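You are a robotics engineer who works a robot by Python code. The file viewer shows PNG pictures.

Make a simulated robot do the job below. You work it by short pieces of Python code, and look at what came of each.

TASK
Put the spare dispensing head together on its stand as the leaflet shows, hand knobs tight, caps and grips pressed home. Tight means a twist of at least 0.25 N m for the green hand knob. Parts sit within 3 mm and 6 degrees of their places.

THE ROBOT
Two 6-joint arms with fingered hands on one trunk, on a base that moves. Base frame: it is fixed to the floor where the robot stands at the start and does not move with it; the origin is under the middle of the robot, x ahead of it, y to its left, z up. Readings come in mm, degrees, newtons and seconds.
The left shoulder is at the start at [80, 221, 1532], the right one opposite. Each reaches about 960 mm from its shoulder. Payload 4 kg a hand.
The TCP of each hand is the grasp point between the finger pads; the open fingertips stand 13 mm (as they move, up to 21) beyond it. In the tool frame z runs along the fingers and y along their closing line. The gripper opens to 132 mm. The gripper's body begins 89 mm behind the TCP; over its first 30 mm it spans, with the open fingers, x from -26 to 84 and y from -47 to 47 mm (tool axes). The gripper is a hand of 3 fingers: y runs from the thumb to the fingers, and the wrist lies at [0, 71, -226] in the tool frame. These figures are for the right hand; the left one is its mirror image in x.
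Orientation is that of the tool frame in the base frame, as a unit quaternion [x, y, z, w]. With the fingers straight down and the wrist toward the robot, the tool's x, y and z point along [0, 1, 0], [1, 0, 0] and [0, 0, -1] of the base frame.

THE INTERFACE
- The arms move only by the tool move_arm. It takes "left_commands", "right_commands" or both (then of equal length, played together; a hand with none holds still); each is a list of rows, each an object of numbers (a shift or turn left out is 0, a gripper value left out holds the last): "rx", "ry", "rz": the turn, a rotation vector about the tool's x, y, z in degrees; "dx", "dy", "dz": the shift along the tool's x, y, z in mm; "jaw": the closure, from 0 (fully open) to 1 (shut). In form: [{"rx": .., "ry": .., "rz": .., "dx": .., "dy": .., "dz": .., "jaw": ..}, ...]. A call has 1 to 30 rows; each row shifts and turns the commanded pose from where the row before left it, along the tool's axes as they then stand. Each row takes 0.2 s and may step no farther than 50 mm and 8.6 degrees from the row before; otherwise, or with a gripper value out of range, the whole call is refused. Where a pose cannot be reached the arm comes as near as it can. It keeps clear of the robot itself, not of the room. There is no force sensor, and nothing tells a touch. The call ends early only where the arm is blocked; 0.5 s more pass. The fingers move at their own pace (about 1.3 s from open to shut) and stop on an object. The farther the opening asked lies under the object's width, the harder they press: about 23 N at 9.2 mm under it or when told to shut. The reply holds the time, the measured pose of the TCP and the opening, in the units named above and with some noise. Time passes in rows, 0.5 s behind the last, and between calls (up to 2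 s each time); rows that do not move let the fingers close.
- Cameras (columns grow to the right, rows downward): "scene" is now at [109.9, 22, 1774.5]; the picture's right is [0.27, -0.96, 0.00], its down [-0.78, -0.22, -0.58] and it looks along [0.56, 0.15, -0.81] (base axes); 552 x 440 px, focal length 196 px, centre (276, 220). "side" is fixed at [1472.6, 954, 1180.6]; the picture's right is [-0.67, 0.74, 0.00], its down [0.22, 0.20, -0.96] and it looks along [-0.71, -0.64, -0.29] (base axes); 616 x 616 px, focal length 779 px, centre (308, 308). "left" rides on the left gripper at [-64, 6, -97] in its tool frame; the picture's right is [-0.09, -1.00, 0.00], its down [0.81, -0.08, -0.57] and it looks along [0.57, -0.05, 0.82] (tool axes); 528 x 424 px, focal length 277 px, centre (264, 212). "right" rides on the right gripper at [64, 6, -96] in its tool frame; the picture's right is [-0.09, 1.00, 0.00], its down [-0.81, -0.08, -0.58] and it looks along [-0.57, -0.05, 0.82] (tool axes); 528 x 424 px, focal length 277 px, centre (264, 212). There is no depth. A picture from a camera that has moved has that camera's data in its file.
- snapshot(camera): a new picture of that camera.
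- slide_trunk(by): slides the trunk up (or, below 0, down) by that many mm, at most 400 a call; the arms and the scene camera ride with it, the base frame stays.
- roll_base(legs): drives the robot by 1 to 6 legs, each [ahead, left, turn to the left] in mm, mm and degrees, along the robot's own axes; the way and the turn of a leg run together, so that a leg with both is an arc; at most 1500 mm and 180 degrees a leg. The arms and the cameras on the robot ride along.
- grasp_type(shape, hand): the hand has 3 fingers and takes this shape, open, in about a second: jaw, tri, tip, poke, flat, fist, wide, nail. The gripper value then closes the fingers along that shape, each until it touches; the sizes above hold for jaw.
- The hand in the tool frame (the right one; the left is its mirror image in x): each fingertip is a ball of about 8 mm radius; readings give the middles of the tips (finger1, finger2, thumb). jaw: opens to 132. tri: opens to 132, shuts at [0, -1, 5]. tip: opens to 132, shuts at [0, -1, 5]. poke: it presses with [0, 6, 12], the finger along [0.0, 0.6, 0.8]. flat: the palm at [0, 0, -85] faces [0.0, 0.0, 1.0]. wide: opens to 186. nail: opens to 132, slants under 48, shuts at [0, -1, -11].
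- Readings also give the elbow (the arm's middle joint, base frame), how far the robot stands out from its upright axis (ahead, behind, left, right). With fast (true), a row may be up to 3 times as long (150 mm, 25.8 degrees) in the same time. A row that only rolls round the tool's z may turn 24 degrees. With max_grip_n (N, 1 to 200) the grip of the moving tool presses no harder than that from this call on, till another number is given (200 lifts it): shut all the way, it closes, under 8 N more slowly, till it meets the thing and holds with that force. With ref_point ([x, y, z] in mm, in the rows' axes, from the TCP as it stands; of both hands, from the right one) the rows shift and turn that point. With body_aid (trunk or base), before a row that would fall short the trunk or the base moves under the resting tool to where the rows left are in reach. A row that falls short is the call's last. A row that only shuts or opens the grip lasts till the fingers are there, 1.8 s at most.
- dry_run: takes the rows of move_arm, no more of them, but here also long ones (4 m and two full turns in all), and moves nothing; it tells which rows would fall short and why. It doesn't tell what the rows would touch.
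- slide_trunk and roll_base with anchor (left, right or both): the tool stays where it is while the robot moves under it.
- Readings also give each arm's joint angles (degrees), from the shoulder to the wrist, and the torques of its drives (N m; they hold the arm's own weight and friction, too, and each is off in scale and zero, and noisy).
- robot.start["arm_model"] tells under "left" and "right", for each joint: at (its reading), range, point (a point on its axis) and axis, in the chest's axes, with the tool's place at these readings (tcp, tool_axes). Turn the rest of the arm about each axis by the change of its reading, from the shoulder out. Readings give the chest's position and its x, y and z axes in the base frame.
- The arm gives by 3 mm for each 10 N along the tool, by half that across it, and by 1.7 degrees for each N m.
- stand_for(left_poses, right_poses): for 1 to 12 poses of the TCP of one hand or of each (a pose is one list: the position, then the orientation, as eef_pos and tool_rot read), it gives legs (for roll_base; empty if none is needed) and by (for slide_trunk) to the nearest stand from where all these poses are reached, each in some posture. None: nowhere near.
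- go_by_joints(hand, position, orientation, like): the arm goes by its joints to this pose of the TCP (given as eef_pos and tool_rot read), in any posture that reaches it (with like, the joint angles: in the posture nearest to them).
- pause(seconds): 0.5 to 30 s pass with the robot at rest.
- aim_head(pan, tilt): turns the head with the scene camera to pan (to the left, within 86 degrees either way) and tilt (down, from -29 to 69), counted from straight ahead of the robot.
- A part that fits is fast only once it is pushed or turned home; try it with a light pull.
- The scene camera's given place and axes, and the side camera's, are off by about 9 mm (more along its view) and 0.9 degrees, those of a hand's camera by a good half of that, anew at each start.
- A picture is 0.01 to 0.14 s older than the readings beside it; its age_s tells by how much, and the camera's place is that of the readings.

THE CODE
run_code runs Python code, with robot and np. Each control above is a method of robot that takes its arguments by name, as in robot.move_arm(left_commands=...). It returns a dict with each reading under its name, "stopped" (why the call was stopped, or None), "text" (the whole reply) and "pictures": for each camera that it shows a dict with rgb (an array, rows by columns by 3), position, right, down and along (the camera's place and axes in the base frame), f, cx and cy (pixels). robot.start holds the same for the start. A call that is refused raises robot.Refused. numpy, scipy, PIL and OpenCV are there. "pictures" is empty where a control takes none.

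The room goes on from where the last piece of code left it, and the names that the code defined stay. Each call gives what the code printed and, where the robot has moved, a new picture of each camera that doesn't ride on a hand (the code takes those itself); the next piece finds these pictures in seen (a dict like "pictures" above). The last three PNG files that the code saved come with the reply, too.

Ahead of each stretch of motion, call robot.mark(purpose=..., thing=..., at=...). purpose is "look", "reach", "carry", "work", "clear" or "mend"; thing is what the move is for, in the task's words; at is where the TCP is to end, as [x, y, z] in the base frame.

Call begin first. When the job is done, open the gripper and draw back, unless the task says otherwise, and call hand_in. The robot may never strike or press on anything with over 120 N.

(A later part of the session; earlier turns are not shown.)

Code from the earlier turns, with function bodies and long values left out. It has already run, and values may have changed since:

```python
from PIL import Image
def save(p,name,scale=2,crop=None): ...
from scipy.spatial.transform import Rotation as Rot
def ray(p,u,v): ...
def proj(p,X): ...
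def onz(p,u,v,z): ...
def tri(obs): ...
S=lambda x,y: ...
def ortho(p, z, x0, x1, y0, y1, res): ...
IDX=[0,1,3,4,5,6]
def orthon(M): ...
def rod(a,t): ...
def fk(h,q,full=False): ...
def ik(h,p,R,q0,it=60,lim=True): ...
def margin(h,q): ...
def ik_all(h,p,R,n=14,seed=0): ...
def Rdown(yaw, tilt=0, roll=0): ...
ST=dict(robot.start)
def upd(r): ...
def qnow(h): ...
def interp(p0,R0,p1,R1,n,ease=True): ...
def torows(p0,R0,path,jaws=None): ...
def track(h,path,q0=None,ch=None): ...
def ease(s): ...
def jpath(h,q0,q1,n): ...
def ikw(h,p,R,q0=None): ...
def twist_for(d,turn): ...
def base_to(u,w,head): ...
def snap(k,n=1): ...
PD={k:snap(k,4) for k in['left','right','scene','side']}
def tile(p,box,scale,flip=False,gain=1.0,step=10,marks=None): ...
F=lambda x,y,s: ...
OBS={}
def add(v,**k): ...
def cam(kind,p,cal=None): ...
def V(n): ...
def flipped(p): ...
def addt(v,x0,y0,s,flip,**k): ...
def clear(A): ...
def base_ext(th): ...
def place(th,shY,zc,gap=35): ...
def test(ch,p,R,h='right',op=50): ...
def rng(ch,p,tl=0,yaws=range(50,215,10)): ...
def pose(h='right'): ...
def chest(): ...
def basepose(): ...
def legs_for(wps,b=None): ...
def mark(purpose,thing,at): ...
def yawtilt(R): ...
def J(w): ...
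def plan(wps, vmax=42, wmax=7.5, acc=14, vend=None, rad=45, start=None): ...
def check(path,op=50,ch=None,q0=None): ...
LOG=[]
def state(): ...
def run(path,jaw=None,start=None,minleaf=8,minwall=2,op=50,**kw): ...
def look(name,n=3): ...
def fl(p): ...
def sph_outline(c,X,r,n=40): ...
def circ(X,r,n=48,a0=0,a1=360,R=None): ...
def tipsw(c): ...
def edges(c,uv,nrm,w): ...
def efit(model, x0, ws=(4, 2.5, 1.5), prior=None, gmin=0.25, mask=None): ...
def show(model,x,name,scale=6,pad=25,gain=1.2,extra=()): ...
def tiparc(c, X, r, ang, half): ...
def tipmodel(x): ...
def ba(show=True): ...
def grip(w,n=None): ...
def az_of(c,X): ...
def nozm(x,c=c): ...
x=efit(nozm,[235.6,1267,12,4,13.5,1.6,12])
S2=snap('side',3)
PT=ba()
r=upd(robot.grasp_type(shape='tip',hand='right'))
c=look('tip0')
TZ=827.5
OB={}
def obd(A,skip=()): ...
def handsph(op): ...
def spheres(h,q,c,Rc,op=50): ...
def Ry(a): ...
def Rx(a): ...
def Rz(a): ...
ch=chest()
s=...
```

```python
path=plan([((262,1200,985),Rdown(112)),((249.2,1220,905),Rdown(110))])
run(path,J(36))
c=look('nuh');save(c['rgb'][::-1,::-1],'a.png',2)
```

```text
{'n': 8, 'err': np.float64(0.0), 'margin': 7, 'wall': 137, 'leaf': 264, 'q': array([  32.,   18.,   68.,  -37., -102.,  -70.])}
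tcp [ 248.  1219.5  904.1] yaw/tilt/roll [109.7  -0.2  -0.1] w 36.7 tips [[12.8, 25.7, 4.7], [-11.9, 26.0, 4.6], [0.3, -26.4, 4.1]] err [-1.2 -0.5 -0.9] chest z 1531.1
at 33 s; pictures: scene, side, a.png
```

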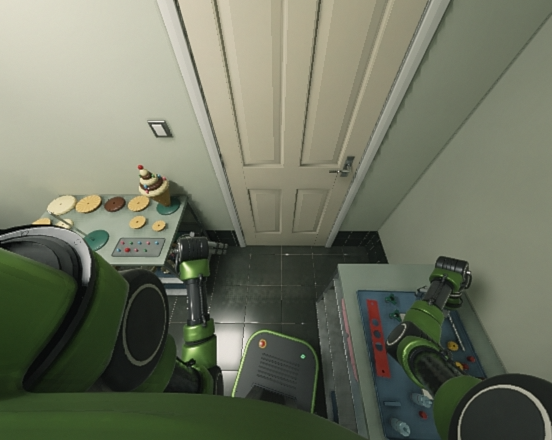

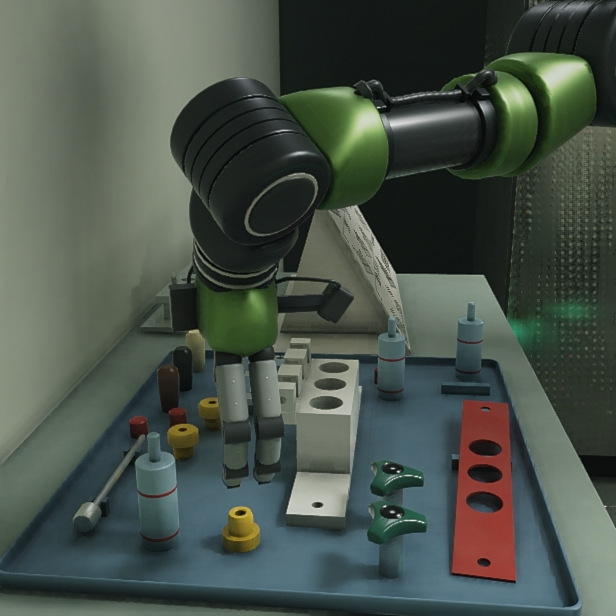

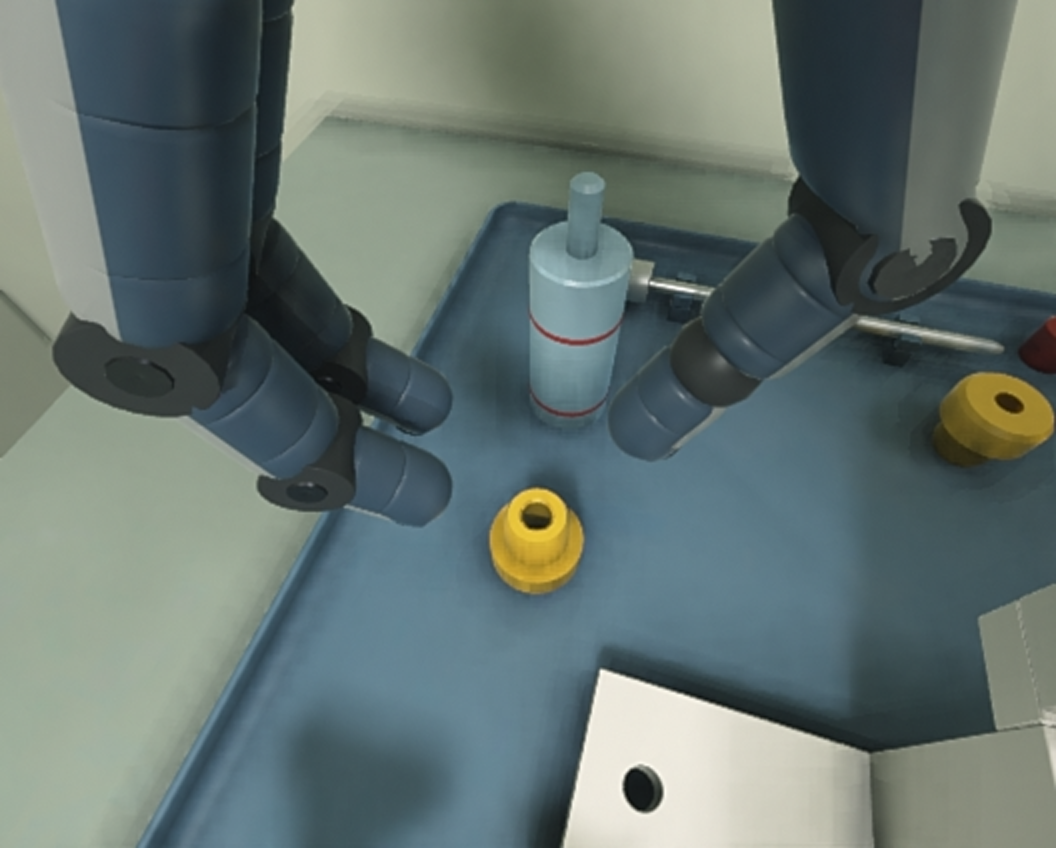

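```python
c=V('nuh');s=cam('side',S2)
def sil(c,X,prof,sg,n=8,R=None):
    # outline of a body of revolution; prof = ((z0,r0),(z1,r1))
    R=np.eye(3) if R is None else R
    d=R.T@(c['position']-np.array(X));D=np.hypot(d[0],d[1]);a=np.arctan2(d[1],d[0]);(z0,r0),(z1,r1)=prof;k=(r1-r0)/(z1-z0)
    b=a+sg*np.arccos(np.clip((r0+k*(d[2]-z0))/D,-1,1));t=np.linspace(0,1,n);z=z0+(z1-z0)*t;r=r0+(r1-r0)*t
    return np.array(X)+np.c_[r*np.cos(b),r*np.sin(b),z]@R.T
def num(x):
    X=x[:3];M=[]
    for k in(c,s):
        a=az_of(k,X);M+=[(k,circ(X,4.4,20)),(k,circ(X,x[3],20,a-80,a+80)),(k,circ(X-[0,0,x[4]],15,40,a-120,a+120)),(k,circ(X-[0,0,x[4]],x[5],20,a-70,a+70)),(k,circ(X-[0,0,x[6]],15,20,a-60,a+60))]
    M+=[(s,sil(s,X,((-12,x[5]),(-6,x[5])),g)) for g in(-1,1)]
    return M
x=efit(num,[249.2,1220,853.6,8,14,10,24]);print(x.round(2).tolist(),efit.info);show(num,x,'a.png',scale=10,pad=8);NU=x[:3].copy()
def sweep(ch,site,psi,angs=range(-15,76,10)):
    t=test(ch,(*site,850),Rdown(psi)@Ry(angs[0]))
    if t is None:return None
    q=t[0];mg=99;cl=99;el=180;c_,Rc=ch
    for a in angs:
        R=Rdown(psi)@Ry(a);q,e=ik('right',Rc.T@(np.array([*site,850.])-c_),Rc.T@R,q)
        if e>1:return None
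        A=spheres('right',q,*ch,36);d=obd(np.delete(A,25,0));d.pop('floor');k=min(d,key=d.get)
        if d[k]<cl:cl=d[k];kk=k
        mg=min(mg,margin('right',q));el=min(el,q[2])
    return round(mg),round(el),kk,round(cl),q.round()
for shY in[950,1100,1200]:
  for zc in[1330,1430,1530]:
    for psi in[150,165,180,195]:
        r_=sweep(place(75,shY,zc,42),(245,1228),psi)
        if r_:print(shY,zc,psi,r_)
```

```text
[250.11, 1219.58, 853.64, 8.17, 15.77, 9.88, 25.69] n 256/256 med 0.34
950 1330 180 (14, 16, 'p1', -11, array([  17.,   46.,   16.,  -72., -100., -140.]))
950 1330 195 (12, 50, 'p1', -9, array([  13.,   28.,   50.,  -78.,  -93., -157.]))
1100 1330 150 (1, 43, 'p1', -17, array([  35.,   32.,   43.,  -70., -114., -148.]))
1100 1330 165 (9, 59, 'p1', -12, array([  31.,   22.,   59.,  -75., -106., -158.]))
1100 1330 180 (8, 72, 'p1', -11, array([  27.,   13.,   72.,  -78.,  -96., -164.]))
1100 1430 180 (9, 42, 'p1', -11, array([  27.,   22.,   42.,  -77.,  -91., -143.]))
1200 1330 150 (7, 64, 'p1', -17, array([  44.,   19.,   64.,  -76., -108., -159.]))
1200 1330 165 (7, 76, 'p1', -12, array([  40.,   11.,   76.,  -78.,  -98., -165.]))
1200 1430 150 (16, 23, 'p1', -17, array([  44.,   32.,   23.,  -69.,  -99., -132.]))
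1200 1430 165 (10, 48, 'p1', -12, array([  40.,   18.,   48.,  -76.,  -93., -144.]))
at 33 s; pictures: a.png
```

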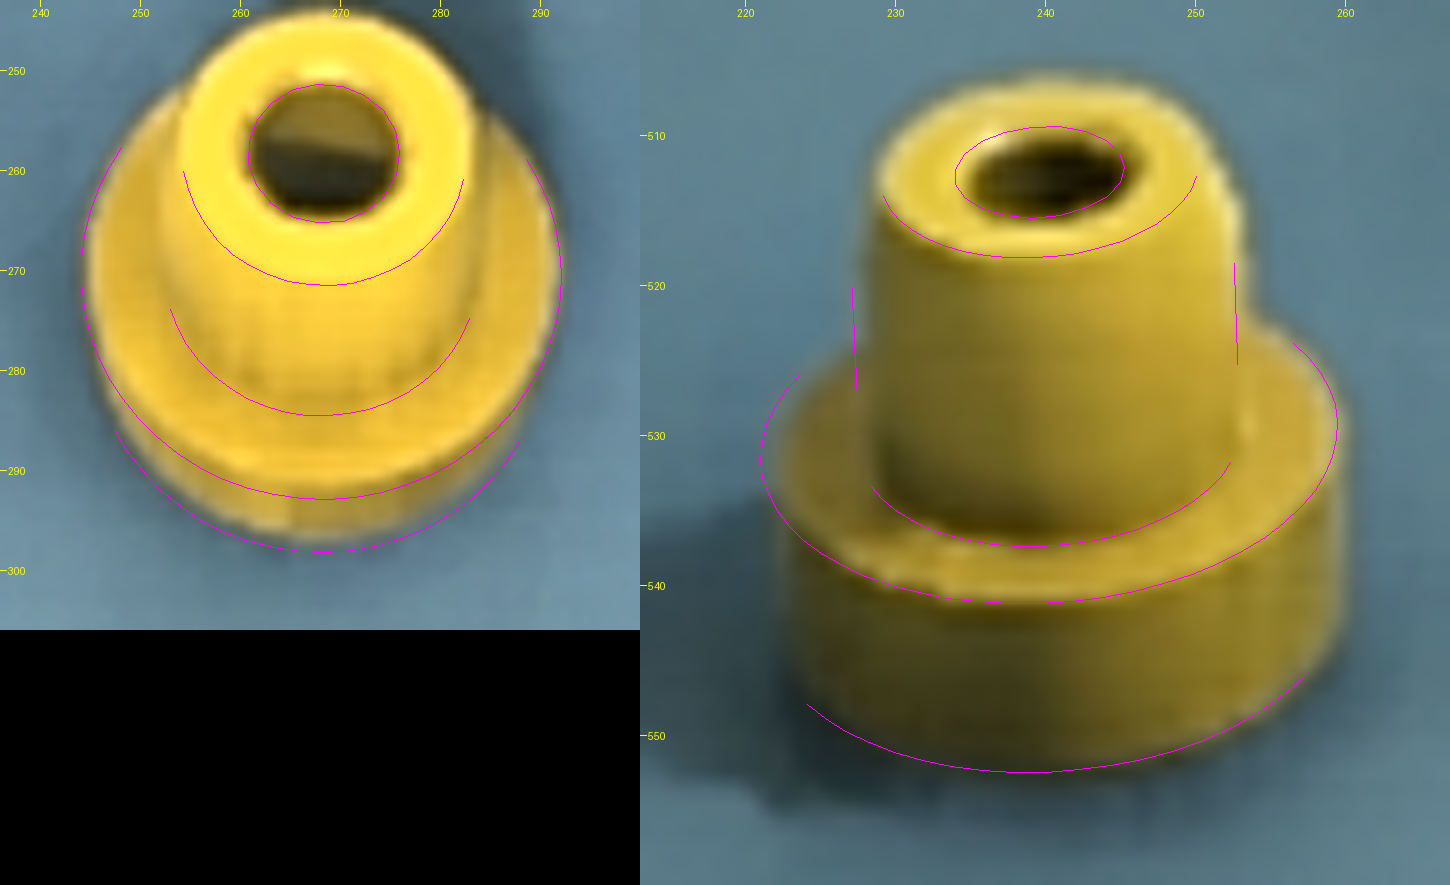

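```python
TZ=825.7
OB['rim']=[('b',210,1291,212,2,-1.5,820,835),('b',198,818,212,2,-1.5,820,835),('b',412,1050,2,240,-1.5,820,835),('b',-4,1060,2,240,-1.5,820,835)]
cS=V('S');print([onz(cS,u,v,835) for u,v in[(10,572),(300,591),(560,607)]])
H=np.delete(handsph(36),25,0);H=np.vstack([H,[0,71,-226,48]])
res=[]
for x0 in range(210,300,8):
  for y0 in range(1140,1265,10):
    for psi in range(140,225,10):
        m=99
        for a in(-15,0,25,50,75):
            R=Rdown(psi)@Ry(a);p=np.array([x0,y0,TZ+16+ (12*np.sin(np.radians(max(a,0))))*0.6])-5*R[:,2]
            A=np.c_[p+H[:,:3]@R.T,H[:,3]];d=obd(A,skip=('stand','gask','rails','l2','l3','gBk','gCr','p2','p3','c3'));d.pop('floor');d['rim']+=6;m=min(m,min(d.values()))
            if m<3:break
        if m>=3:res.append((round(m,1),x0,y0,psi))
res.sort(reverse=True);print(res[:25])
```

```text
[array([ 409.6, 1279. ,  835. ]), array([ 197.5, 1287.4,  835. ]), array([  21.7, 1293.2,  835. ])]
[(np.float64(12.5), 250, 1250, 220), (np.float64(12.4), 258, 1260, 210), (np.float64(12.4), 250, 1260, 210), (np.float64(11.6), 258, 1250, 220), (np.float64(11.5), 250, 1250, 210), (np.float64(11.2), 266, 1260, 210), (np.float64(10.5), 242, 1250, 200), (np.float64(10.2), 250, 1260, 220), (np.float64(10.0), 258, 1260, 220), (np.float64(9.8), 266, 1260, 220), (np.float64(9.7), 274, 1260, 220), (np.float64(9.5), 282, 1260, 220), (np.float64(9.1), 290, 1260, 210), (np.float64(9.1), 274, 1260, 210), (np.float64(8.9), 250, 1240, 220), (np.float64(8.9), 242, 1260, 210), (np.float64(8.7), 266, 1250, 220), (np.float64(8.7), 242, 1260, 200), (np.float64(8.6), 250, 1260, 200), (np.float64(8.5), 258, 1260, 200), (np.float64(8.5), 258, 1250, 210), (np.float64(8.4), 282, 1260, 210), (np.float64(8.4), 266, 1260, 200), (np.float64(8.4), 234, 1250, 190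), (np.float64(8.0), 298, 1260, 200)]
at 33 s; pictures: none, as the robot has not moved
```

```python
def goto(p,R,jaw=None,via=(),**kw):
    pk={k:kw.pop(k) for k in list(kw) if k in('vmax','wmax','acc','vend','rad')}
    return run(plan(list(via)+[(np.array(p,float),R)],**pk),jaw,**kw)
NU=np.array([249.8,1219.7,853.6])
R=Rdown(110)@Rx(-2.5);tipc=np.array([*NU[:2],845.7]);tgt=tipc-R@np.array([0,2.5,4.4])
mark('mend','yellow nozzle',tgt)
goto(tgt+[0,0,7],R,J(25),vmax=25,vend=8)
goto(tgt,R,vmax=5)
c=look('nug');tile(fl(c),(190,160,350,280),6).save('a.png')
```

```text
{'n': 4, 'err': np.float64(0.0), 'margin': 15, 'wall': 211, 'leaf': 333, 'q': array([ 34.,  19.,  59., -35., -94., -66.])}
tcp [ 250.4 1217.5  858.8] yaw/tilt/roll [110.2  -0.6   2.6] w 24.9 tips [[11.7, 20.0, 5.6], [-12.6, 20.0, 5.0], [-0.1, -22.1, 3.4]] err [-0.3  0.3  1.8] chest z 1531.1
{'n': 2, 'err': np.float64(0.0), 'margin': 22, 'wall': 211, 'leaf': 333, 'q': array([ 34.,  20.,  57., -35., -92., -65.])}
tcp [ 251.5 1218.6  850.1] yaw/tilt/roll [110.2  -1.    2.5] w 24.9 tips [[11.7, 20.0, 5.6], [-12.6, 20.0, 5.0], [-0.1, -22.1, 3.4]] err [0.8 1.4 0.1] chest z 1531.0
at 35 s; pictures: scene, side, a.png
```

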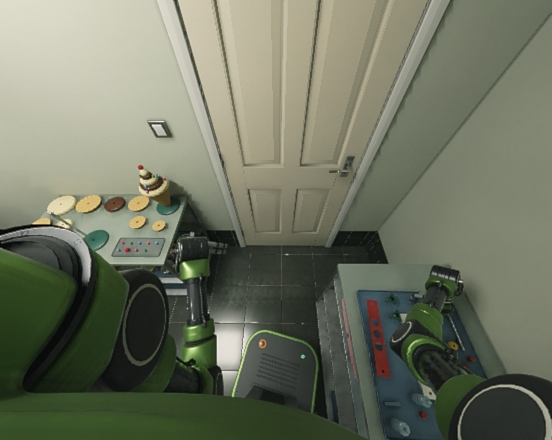

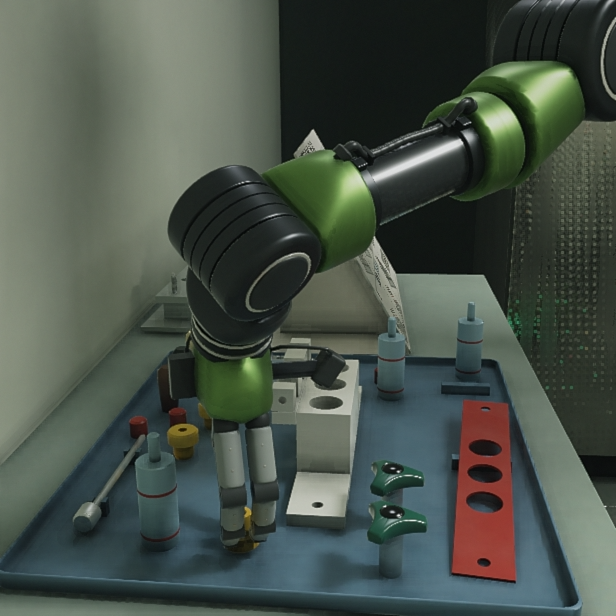

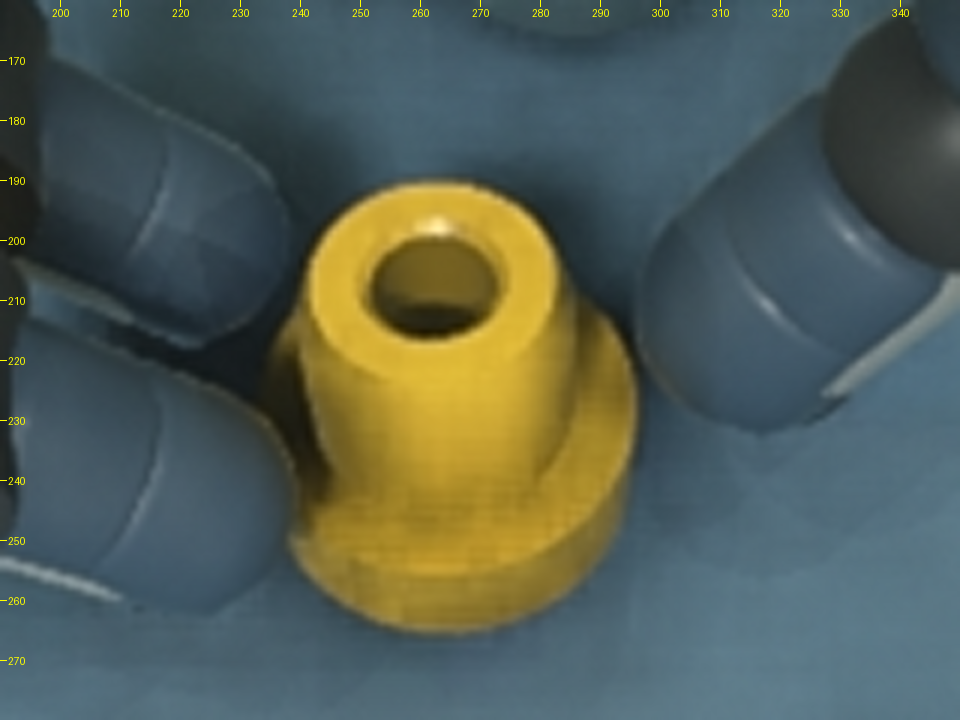

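```python
grip(0,5)
c=look('nuc');I1=tile(fl(c),(200,170,340,280),5)
p,R=pose()
goto(p+[0,0,6],R,vmax=5)
c=look('nul');I2=tile(fl(c),(200,170,340,280),5)
def side_by(ims,name):
    O=Image.new('RGB',(sum(i.width for i in ims),max(i.height for i in ims)));xx=0
    for i in ims:O.paste(i,(xx,0));xx+=i.width
    O.save(name)
side_by([I1,I2],'a.png')
```

```text
grip: tcp [ 251.4 1218.9  850. ] yaw/tilt/roll [110.2  -1.    2.5] w 14.1 tips [[12.4, 15.1, 5.7], [-11.7, 14.3, 6.0], [-0.4, -16.1, 3.3]] None
{'n': 2, 'err': np.float64(0.0), 'margin': 22, 'wall': 210, 'leaf': 333, 'q': array([ 34.,  20.,  59., -34., -93., -66.])}
tcp [ 253.3 1219.4  855.2] yaw/tilt/roll [110.2  -1.    2.5] w 14.3 tips [[12.4, 15.1, 5.7], [-11.7, 14.3, 6.0], [-0.4, -16.1, 3.3]] err [ 1.9  0.5 -0.8] chest z 1531.0
at 37 s; pictures: scene, side, a.png
```

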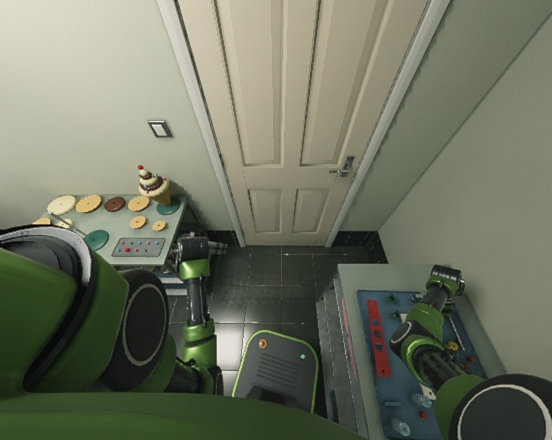

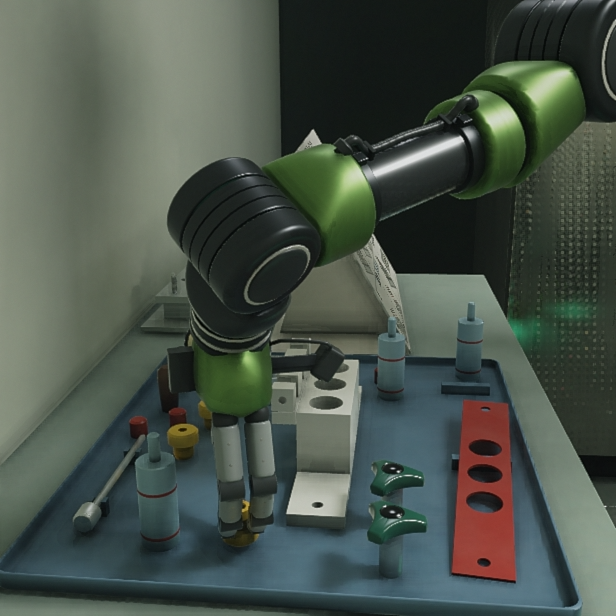

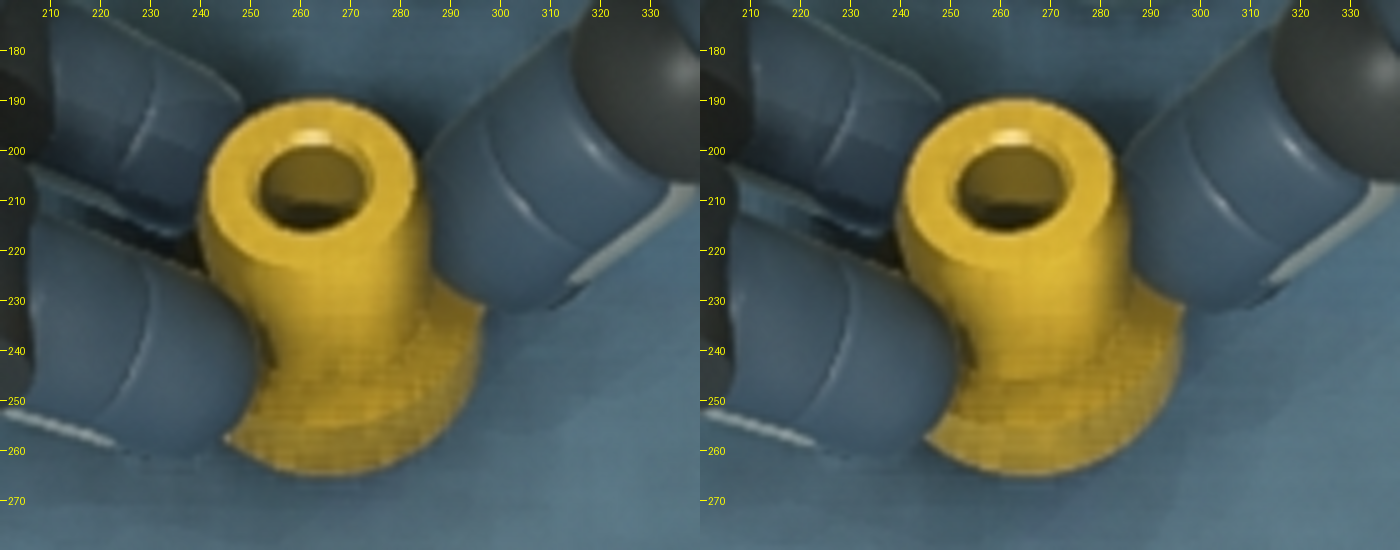

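```python
def check(path,op=50,ch=None,q0=None,skip=()):
    ch=chest() if ch is None else ch;tr=track('right',path,q0,ch)
    As=[spheres('right',t[:6],*ch,op) for t in tr];cl=np.array([clear(A) for A in As])
    d=obd(np.vstack(As),skip);near={k:round(float(v),1) for k,v in d.items() if v<12}
    check.tr=tr
    return dict(n=len(path),err=round(float(tr[:,6].max()),1),margin=round(tr[:,7].min()),wall=round(cl[:,0].min()),leaf=round(cl[:,1].min()),q=tr[-1,:6].round(),near=near)
DATA=[]
def run(path,jaw=None,start=None,minleaf=8,minwall=2,op=None,skip=(),minob=0,quiet=False,**kw):
    if op is None:op=ST['right_width'] if (jaw is None or isinstance(jaw,list)) else 132*(1-jaw)
    c=check(path,op,skip=skip);tr=check.tr;q0=qnow('right')
    assert c['err']<1.5 and c['leaf']>=minleaf and c['wall']>=minwall and all(v>=minob for v in c['near'].values()),c
    p0,R0=pose() if start is None else start
    jaws=jaw if isinstance(jaw,list) else [jaw]*len(path)
    rows=torows(p0,R0,path,jaws)
    for i in range(0,len(rows),30):
        r=upd(robot.move_arm(right_commands=rows[i:i+30],**kw));LOG.append(r['text'])
        if r['stopped']:print('STOPPED',r['stopped'],r['text'][-400:]);break
    p,R=pose();DATA.append(dict(path=path,p0=p0,R0=R0,p=p,R=R,ch=chest(),q=qnow('right'),q0=q0,tr=tr,tq=np.array(ST['right_joint torques'])[IDX],free=start is None))
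    if not quiet:print(c)
    print(state(),'err',p-path[-1][0],np.degrees(Rot.from_matrix(R@path[-1][1].T).as_rotvec()));return r
site=np.array([246,1250.]);PSI=203
path=plan([((228,1238,864),Rdown(135)@Rx(-2.5)),((228,1250,864),Rdown(175)@Rx(-2.5)),((*site,864),Rdown(PSI)@Rx(-2.5))],rad=60)
print(check(path,15))
qe=check.tr[-1,:6];c_,Rc=chest()
for dz in(-160,-190,-220):
    ch2=(c_+[0,0,dz],Rc);q2,e=ik('right',Rc.T@(path[-1][0]-ch2[0]),Rc.T@path[-1][1],qe)
    pp=[(np.array([*site,TZ+22]),Rdown(PSI)@Ry(a)) for a in list(range(0,76,5))+list(range(70,-16,-5))]
    print(dz,q2,check(pp,30,ch2,q2),check.tr[[0,8,15,-1],:6])
```

```text
{'n': 15, 'err': 0.0, 'margin': 15, 'wall': 211, 'leaf': 321, 'q': array([  35.,    8.,   76.,  -14.,  -49., -157.]), 'near': {}}
-160 [  34.8    8.6  102.3  -10.8  -74.9 -163.3] {'n': 34, 'err': 0.0, 'margin': 7, 'wall': 209, 'leaf': 256, 'q': array([  42.,    4.,  103.,    5.,  -65., -165.]), 'near': {'floor': 1.3, 'p1': 11.4, 'rim': 5.2}} [[  34.4    6.6  101.6  -12.   -69.9 -162.1]
 [  17.8   15.6   80.8  -51.6  -79.3 -158.7]
 [  11.2   30.2   38.5  -79.4  -85.8 -149.3]
 [  42.4    4.3  103.1    5.4  -65.4 -165.1]]
-190 [  34.8   10.   105.8  -10.6  -79.7 -164.2] {'n': 34, 'err': 0.0, 'margin': 7, 'wall': 209, 'leaf': 244, 'q': array([  42.,    5.,  107.,    5.,  -70., -165.]), 'near': {'floor': 1.3, 'p1': 11.4, 'rim': 5.2}} [[  34.4    7.7  105.4  -11.7  -74.7 -163.2]
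 [  17.8   15.8   85.5  -50.9  -82.4 -162.5]
 [  11.2   26.7   49.7  -78.9  -87.3 -157. ]
 [  42.3    5.3  107.     5.2  -70.3 -164.6]]
-220 [  34.8   11.7  108.9  -10.5  -84.4 -165.1] {'n': 34, 'err': 0.0, 'margin': 6, 'wall': 209, 'leaf': 233, 'q': array([  42.,    7.,  110.,    5.,  -75., -164.]), 'near': {'floor': 1.3, 'p1': 11.4, 'rim': 5.2}} [[  34.4    9.2  108.7  -11.5  -79.5 -164.2]
 [  17.8   16.4   89.7  -50.5  -85.4 -166.3]
 [  11.2   24.8   58.1  -78.7  -88.5 -163.2]
 [  42.3    6.8  110.5    5.1  -75.2 -164.2]]
at 37 s; pictures: none, as the robot has not moved
```

```python
def pinchR(yaw,a,sk=15.0):
    # hand so that the line thumb->finger2 lies level along 'yaw', leaned by a about that line
    ax=np.array([np.cos(np.radians(yaw)),np.sin(np.radians(yaw)),0])
    return rod(ax,np.radians(a))@Rdown(yaw+sk)
PC2=np.array([-6.2,-0.5,4.5])
ch2=(c_+[0,0,-160],Rc)
for site,psi in[((234,1251),188),((238,1252),190),((230,1250),186)]:
    pp=[(np.array([*site,TZ+22.5+10*(1-a/72)]),Rdown(psi)@Ry(a)@Rx(-2.5)) for a in range(0,73,6)]
    q2=np.array([35,8,102,-20,-75,-150.])
    print(site,check(pp,15,ch2,q2));q2=check.tr[-1,:6]
    hc=np.array(site)+17*np.array([np.cos(np.radians(psi+90)),np.sin(np.radians(psi+90))])
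    pp=[]
    for a in list(range(70,-16,-5)):
        R=pinchR(psi,a);pp.append((np.array([*hc,TZ+15+max(a,0)*0.08])-R@PC2,R))
    print('   ',check(pp,38,ch2,q2))
```

```text
(234, 1251) {'n': 13, 'err': 13.6, 'margin': 17, 'wall': 227, 'leaf': 269, 'q': array([  14.,   35.,   36.,  -71.,  -98., -146.]), 'near': {'floor': 2.9, 'k1': 8.0, 'rim': 7.1}}
    {'n': 18, 'err': 0.0, 'margin': 5, 'wall': 215, 'leaf': 255, 'q': array([  44.,   -1.,  108.,    6.,  -61., -167.]), 'near': {'floor': 0.4, 'p1': 1.4, 'k1': 7.6, 'body': -0.8, 'rim': 6.3}}
(238, 1252) {'n': 13, 'err': 10.7, 'margin': 20, 'wall': 224, 'leaf': 269, 'q': array([  14.,   37.,   31.,  -72.,  -95., -144.]), 'near': {'floor': 2.9, 'rim': 7.3}}
    {'n': 18, 'err': 0.0, 'margin': 2, 'wall': 211, 'leaf': 254, 'q': array([  45.,    0.,  106.,    8.,  -61., -170.]), 'near': {'floor': 0.4, 'p1': -0.5, 'k1': 11.3, 'body': -0.6, 'rim': 6.0}}
(230, 1250) {'n': 13, 'err': 19.3, 'margin': 16, 'wall': 231, 'leaf': 270, 'q': array([  14.,   39.,   27.,  -70.,  -99., -141.]), 'near': {'floor': 2.9, 'k1': 7.4, 'rim': 7.0}}
    {'n': 18, 'err': 0.0, 'margin': 8, 'wall': 219, 'leaf': 257, 'q': array([  43.,   -2.,  109.,    3.,  -61., -164.]), 'near': {'floor': 0.4, 'p1': 4.1, 'k1': 3.9, 'body': -0.9, 'rim': 7.0}}
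at 37 s; pictures: none, as the robot has not moved
```

```python
site=np.array([233,1253.]);PSI=188
mark('mend','yellow nozzle',(*site,848))
goto((*site,864),Rdown(PSI)@Rx(-2.5),via=[((230,1240,864),Rdown(135)@Rx(-2.5))],rad=60)
r=upd(robot.slide_trunk(by=-160,anchor='right'));print(r['stopped'],state(),ST['chest position'],qnow('right'))
path=plan([((*site,TZ+29),Rdown(PSI)@Ry(73)@Rx(-2.5))],wmax=7)
print(check(path,15))
run(path)
c=look('lay1');s=cam('side',snap('side',2))
side_by([tile(fl(c),(200,170,340,280),5),tile(s,(180,470,330,616),4,gain=1.3)],'a.png')
```

```text
{'n': 13, 'err': 0.0, 'margin': 23, 'wall': 211, 'leaf': 330, 'q': array([  31.,    8.,   76.,  -26.,  -55., -135.]), 'near': {}}
tcp [ 233.  1252.1  864.7] yaw/tilt/roll [-172.5   -2.3   -0.3] w 14.3 tips [[12.4, 15.1, 5.7], [-11.7, 14.3, 6.0], [-0.4, -16.1, 3.3]] err [-0.  -0.9  0.7] [ 0.  -0.1 -0.5]
None tcp [ 230.7 1251.3  864.5] yaw/tilt/roll [-172.5   -2.3   -0.3] w 14.3 tips [[12.4, 15.1, 5.7], [-11.7, 14.3, 6.0], [-0.4, -16.1, 3.3]] [507.3, 864.9, 1371.0] [  31.6    8.2  102.9  -21.4  -79.8 -146.2]
{'n': 13, 'err': 15.5, 'margin': 0, 'wall': 231, 'leaf': 273, 'q': array([  14.,   37.,   31.,  -71.,  -98., -145.]), 'near': {'floor': 9.5, 'k1': 9.1}}
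Traceback (most recent call last):
  File "code38", line 8, in <module>
    run(path)
    ~~~^^^^^^
  File "code36", line 12, in run
    assert c['err']<1.5 and c['leaf']>=minleaf and c['wall']>=minwall and all(v>=minob for v in c['near'].values()),c
           ^^^^^^^^^^^^^^^^^^^^^^^^^^^^^^^^^^^^^^^^^^^^^^^^^^^^^^^^^^^^^^^^^^^^^^^^^^^^^^^^^^^^^^^^^^^^^^^^^^^^^^^^
AssertionError: {'n': 13, 'err': 15.5, 'margin': 0, 'wall': 231, 'leaf': 273, 'q': array([  14.,   37.,   31.,  -71.,  -98., -145.]), 'near': {'floor': 9.4, 'k1': 9.4}}
at 43 s; pictures: scene, side
```

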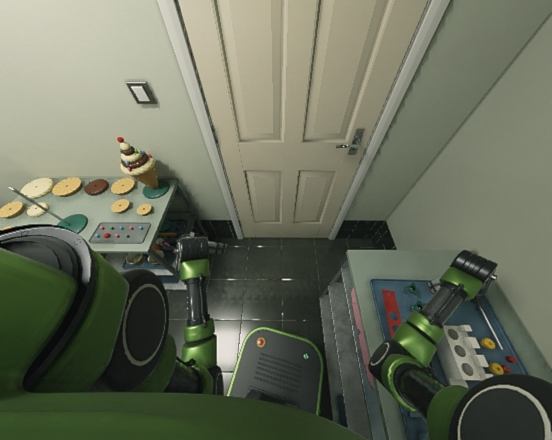

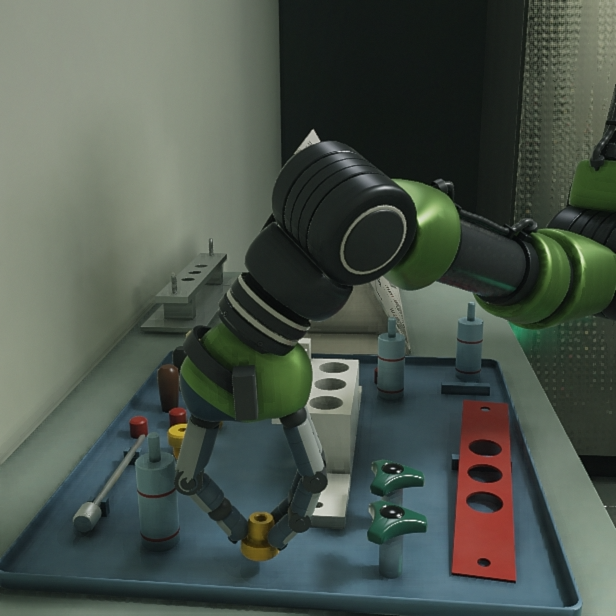

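```python
print(check.tr)
print(robot.dry_run(right_commands=torows(*pose(),path))['text'])
for dz in(0,-30,-60):
    print(dz,check(path,15,(chest()[0]+[0,0,dz],chest()[1])),check.tr[:,6].round(), check.tr[:,2].round())
```

```text
[[  30.5    9.1  101.7  -23.5  -80.9 -146.2    0.    25.8]
 [  28.7   10.6   99.4  -27.3  -82.8 -146.6    0.    25.4]
 [  26.2   12.8   95.5  -32.6  -85.3 -147.2    0.    24.8]
 [  23.9   15.2   90.7  -38.   -87.5 -147.9    0.    24.1]
 [  21.8   17.7   85.3  -43.1  -89.3 -148.4    0.    23.6]
 [  20.    20.3   79.2  -48.   -90.9 -148.8    0.    23.2]
 [  18.4   23.    72.3  -52.7  -92.2 -148.8    0.    22.8]
 [  17.1   25.9   64.5  -57.1  -93.2 -148.4    0.    21.8]
 [  15.9   29.3   55.4  -61.2  -94.1 -147.4    0.    20.9]
 [  15.    33.7   44.1  -65.   -94.7 -145.1    0.    20.3]
 [  14.3   40.4   27.7  -68.1  -94.5 -140.2    0.    20.5]
 [  14.    53.1    2.   -69.2  -91.5 -128.2    9.3    0. ]
 [  13.8   37.3   31.5  -71.4  -98.4 -145.    15.5   16.6]]
every row is in reach
right fingertips at the last pose, as now bent (base frame): [[1117.0, 590.0, 864.0], [1122.0, 593.0, 841.0], [1142.0, 571.0, 853.0]]
0 {'n': 13, 'err': 15.5, 'margin': 0, 'wall': 231, 'leaf': 273, 'q': array([  14.,   37.,   31.,  -71.,  -98., -145.]), 'near': {'floor': 9.5, 'k1': 9.1}} [ 0.  0.  0.  0.  0.  0.  0.  0.  0.  0.  0.  9. 16.] [102.  99.  95.  91.  85.  79.  72.  65.  55.  44.  28.   2.  31.]
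-30 {'n': 13, 'err': 0.0, 'margin': 17, 'wall': 231, 'leaf': 264, 'q': array([  14.,   43.,   23.,  -72.,  -98., -143.]), 'near': {'floor': 8.6, 'rim': 7.5}} [0. 0. 0. 0. 0. 0. 0. 0. 0. 0. 0. 0. 0.] [105. 103.  99.  94.  89.  84.  77.  70.  62.  53.  42.  31.  23.]
-60 {'n': 13, 'err': 0.0, 'margin': 14, 'wall': 231, 'leaf': 257, 'q': array([  14.,   37.,   39.,  -73., -101., -153.]), 'near': {'floor': 8.6, 'rim': 7.5}} [0. 0. 0. 0. 0. 0. 0. 0. 0. 0. 0. 0. 0.] [108. 106. 102.  98.  93.  87.  81.  75.  68.  60.  51.  44.  39.]
at 43 s; pictures: scene, side
```

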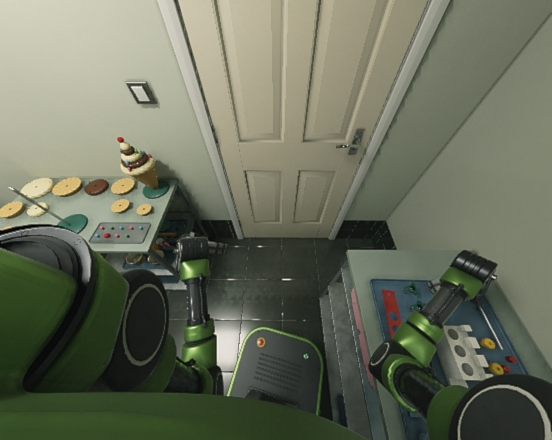

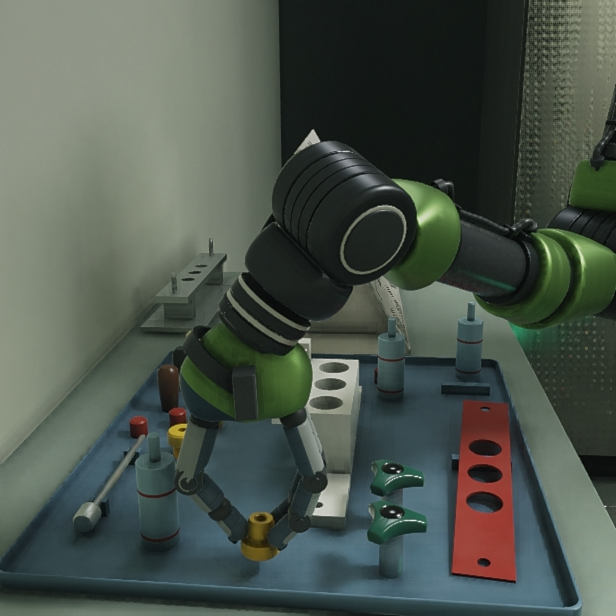

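```python
r=upd(robot.slide_trunk(by=-55,anchor='right'));print(r['stopped'],state(),ST['chest position'])
R1=Rdown(PSI)@Ry(73)@Rx(-2.5)
goto((*site,TZ+29),R1,wmax=7)
c=look('lay1');s=cam('side',snap('side',2))
side_by([tile(fl(c),(200,170,340,280),5),tile(s,(180,470,330,616),4,gain=1.3)],'a.png')
```

```text
None tcp [ 231.8 1252.7  864.3] yaw/tilt/roll [-172.5   -2.3   -0.3] w 14.3 tips [[12.4, 15.1, 5.7], [-11.7, 14.3, 6.0], [-0.4, -16.1, 3.3]] [507.1, 865.0, 1317.5]
{'n': 13, 'err': 0.0, 'margin': 15, 'wall': 230, 'leaf': 259, 'q': array([  14.,   38.,   37.,  -73., -100., -151.]), 'near': {'floor': 8.6, 'rim': 7.5}}
tcp [ 232.4 1253.4  854.3] yaw/tilt/roll [-174.3    5.2  -71.8] w 14.3 tips [[12.2, 14.0, 5.5], [-12.7, 13.0, 5.4], [-0.2, -14.7, 3.9]] err [-0.6  0.4 -0.4] [0.4 0.1 0.1]
at 48 s; pictures: scene, side, a.png
```

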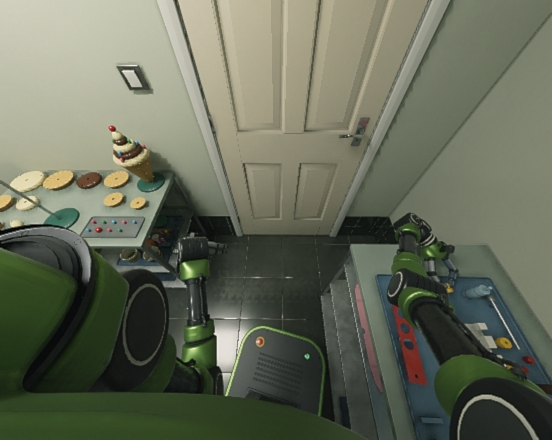

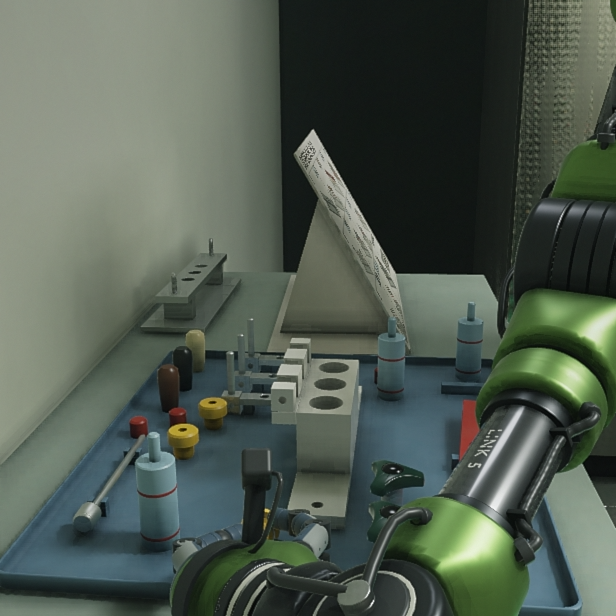

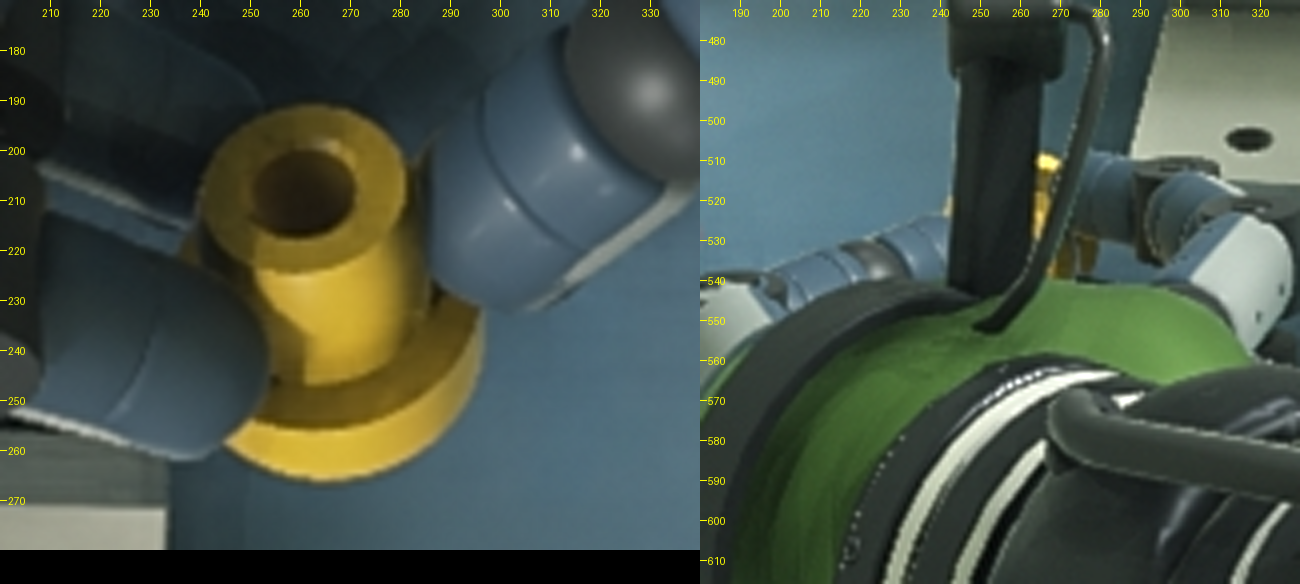

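```python
goto((*site,TZ+22.6),R1,vmax=4,minob=-1)
r=upd(robot.move_arm(right_commands=[dict(jaw=J(w)) for w in(14,17,20,24,28,32,36,39)]));print(state())
c=look('lay2');tile(fl(c),(150,120,390,300),5).save('a.png')
```

```text
{'n': 2, 'err': 0.0, 'margin': 15, 'wall': 234, 'leaf': 380, 'q': array([  14.,   38.,   35.,  -73., -100., -150.]), 'near': {'floor': 2.2, 'rim': 1.2}}
tcp [ 232.5 1252.4  849. ] yaw/tilt/roll [-174.4    5.1  -72.4] w 12.1 tips [[12.2, 14.0, 5.5], [-12.4, 13.4, 6.7], [0.2, -14.7, 3.9]] err [-0.5 -0.6  0.7] [-0.2  0.2  0. ]
tcp [ 232.3 1252.6  849. ] yaw/tilt/roll [-174.2    5.3  -72.3] w 37.9 tips [[11.8, 27.1, 5.8], [-12.1, 26.7, 5.1], [-0.1, -28.7, 4.2]]
at 52 s; pictures: scene, side, a.png
```

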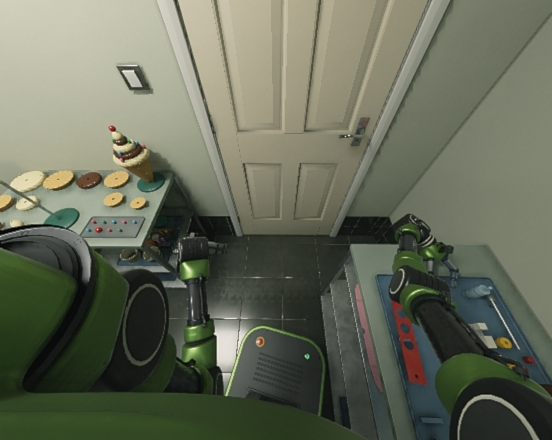

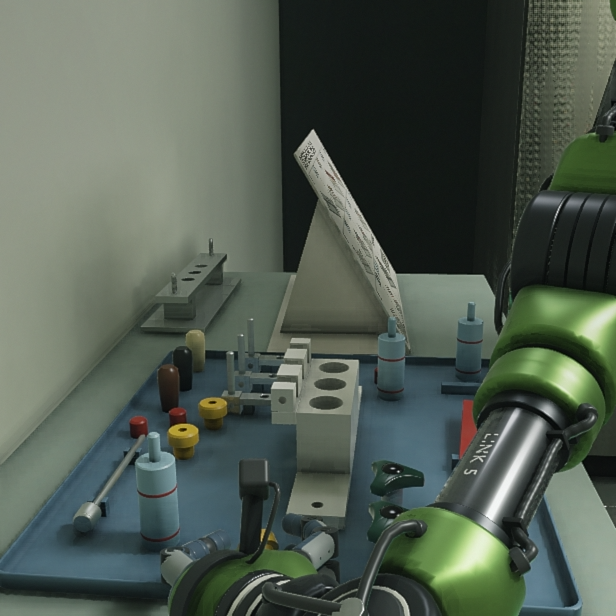

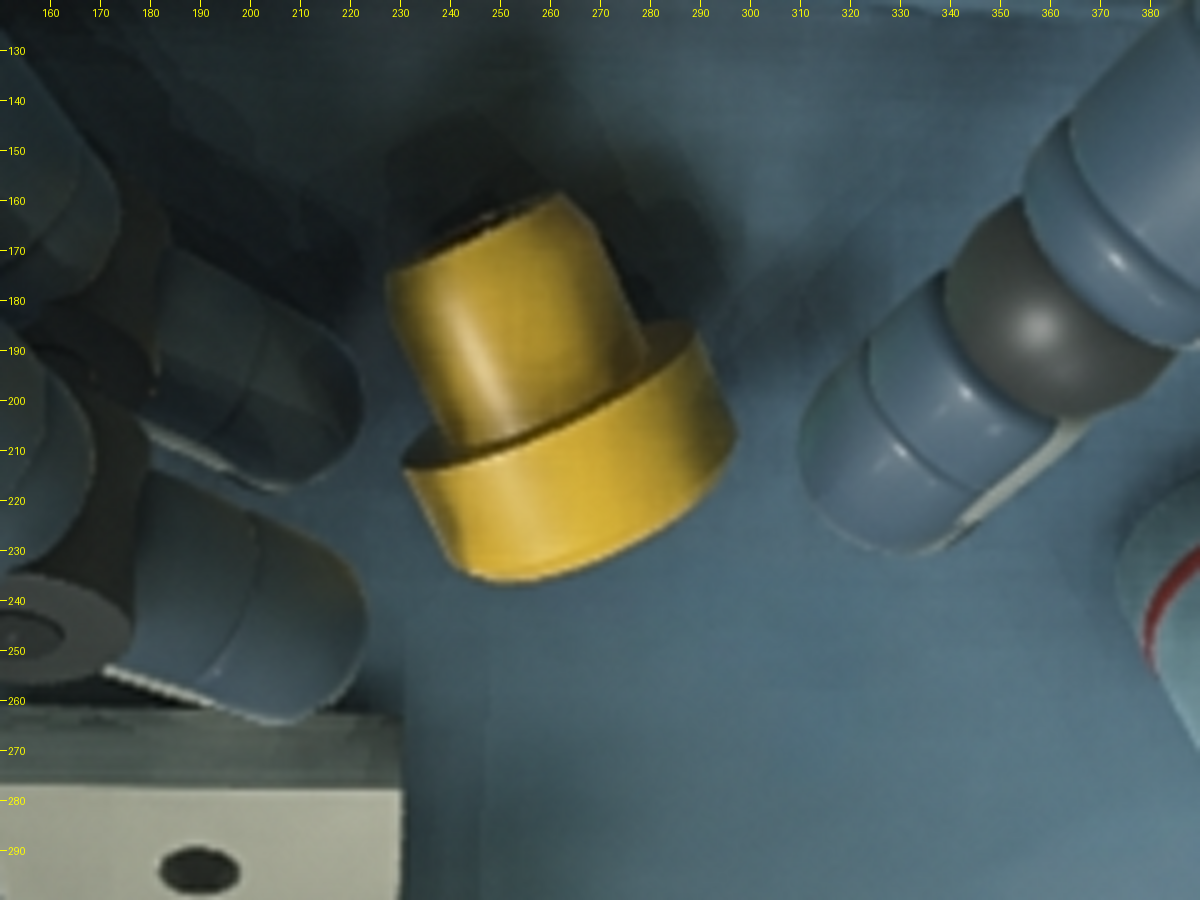

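```python
def axR(yaw,el):
    z=np.array([np.cos(np.radians(yaw))*np.cos(np.radians(el)),np.sin(np.radians(yaw))*np.cos(np.radians(el)),np.sin(np.radians(el))])
    y=np.cross(z,[0,0,1.]) if abs(z[2])<0.999 else np.array([0,1.,0]);y/=np.linalg.norm(y);return np.c_[np.cross(y,z),y,z]
def arc(c,X,R,z,r,a0,a1,n=20):
    d=R.T@(c['position']-np.array(X));a=np.degrees(np.arctan2(d[1],d[0]));return circ(np.array(X)+R[:,2]*z,r,n,a+a0,a+a1,R)
c=V('lay2')
def lym(x):
    X=x[:3];R=axR(x[3],x[4])   # X: middle of the head's top face, z: from stem to head
    return [(c,arc(c,X,R,-12,14.7,-80,80,30)),(c,arc(c,X,R,-28,8.1,-80,80)),(c,arc(c,X,R,-1.9,14.7,-60,60))]+[(c,sil(c,X,pr,g,8,R)) for g in(-1,1) for pr in(((-11,14.7),(-3,14.7)),((-22,9.6),(-16,9.6)))]
cf=fl(c);X0=onz(cf,273,224,TZ+18);print(X0)
best=None
for el in(5,20):
    x=efit(lym,np.r_[X0,303,el],ws=(8,5,3,1.5));print(x,efit.info)
show(lym,x,'a.png',scale=9,pad=12);LY=x.copy()
```

```text
[ 237.  1241.2  843.7]
[ 235.5 1241.8  842.6  298.2   21. ] n 102/102 med 0.18
[ 235.5 1241.7  842.7  298.2   21.2] n 102/102 med 0.16
at 52 s; pictures: a.png
```

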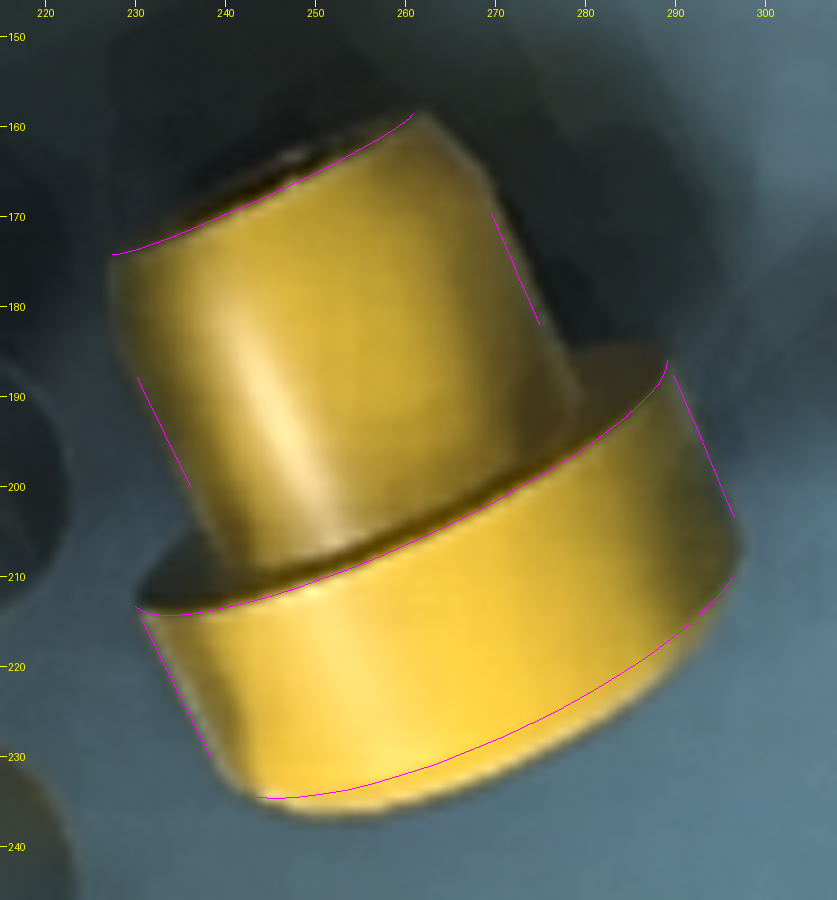

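```python
def minrot(a,b):
    a=a/np.linalg.norm(a);b=b/np.linalg.norm(b);v=np.cross(a,b);s=np.linalg.norm(v)
    return np.eye(3) if s<1e-9 else rod(v/s,np.arctan2(s,a@b))
PD1=np.array([12,43.8,1.8]);PC1=np.array([6.1,-0.3,4.6])
def pinch1(yaw,a):
    ax=np.array([np.cos(np.radians(yaw)),np.sin(np.radians(yaw)),0]);R=Rdown(yaw-15)
    return rod(ax,np.radians(a))@minrot(R@PD1,ax)@R
nax=axR(LY[3],LY[4])[:,2];hc=LY[:3]+[0,0,0.5]-7*nax;print(hc)
for a0 in(-30,-25,-20):
    R=pinch1(208.2,a0);p=hc-R@PC1
    p0,R0=pose()
    path=plan([(p0+[0,0,22],R0@Ry(-8)),(p+[0,0,32],pinch1(208.2,10)),(p+[0,0,14],R),(p+[0,0,6],R)],rad=30)
    print(a0,check(path,38));q2=check.tr[-1,:6]
    pp=[(hc+[0,0,10*min(1,k/3)]-pinch1(208.2,a)@PC1,pinch1(208.2,a)) for k,a in enumerate(np.linspace(a0,a0+69,12))]
    print('    ',check(pp,27,None,q2))
```

```text
[ 232.4 1247.5  840.6]
-30 {'n': 17, 'err': 0.0, 'margin': 12, 'wall': 206, 'leaf': 228, 'q': array([  48.,    7.,  109.,   15.,  -79., -154.]), 'near': {'floor': 9.4, 'p1': 0.2, 'rim': 10.2}}
     {'n': 12, 'err': 0.0, 'margin': 18, 'wall': 206, 'leaf': 228, 'q': array([  15.,   16.,   89.,  -58.,  -88., -154.]), 'near': {'floor': 2.8, 'p1': 1.9, 'k1': 4.6}}
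-25 {'n': 16, 'err': 0.0, 'margin': 12, 'wall': 210, 'leaf': 231, 'q': array([  45.,    7.,  109.,   10.,  -80., -154.]), 'near': {'floor': 9.6, 'p1': 5.0, 'rim': 10.4}}
     {'n': 12, 'err': 0.0, 'margin': 18, 'wall': 210, 'leaf': 231, 'q': array([  14.,   17.,   85.,  -62.,  -88., -154.]), 'near': {'floor': 1.3, 'p1': 5.9, 'k1': 3.6}}
-20 {'n': 15, 'err': 0.0, 'margin': 12, 'wall': 214, 'leaf': 235, 'q': array([  43.,    8.,  110.,    4.,  -81., -153.]), 'near': {'floor': 9.7, 'p1': 10.2, 'rim': 10.6}}
     {'n': 12, 'err': 0.0, 'margin': 18, 'wall': 214, 'leaf': 235, 'q': array([  13.,   18.,   81.,  -67.,  -88., -153.]), 'near': {'floor': -0.1, 'p1': 10.6, 'k1': 3.0}}
at 52 s; pictures: none, as the robot has not moved
```

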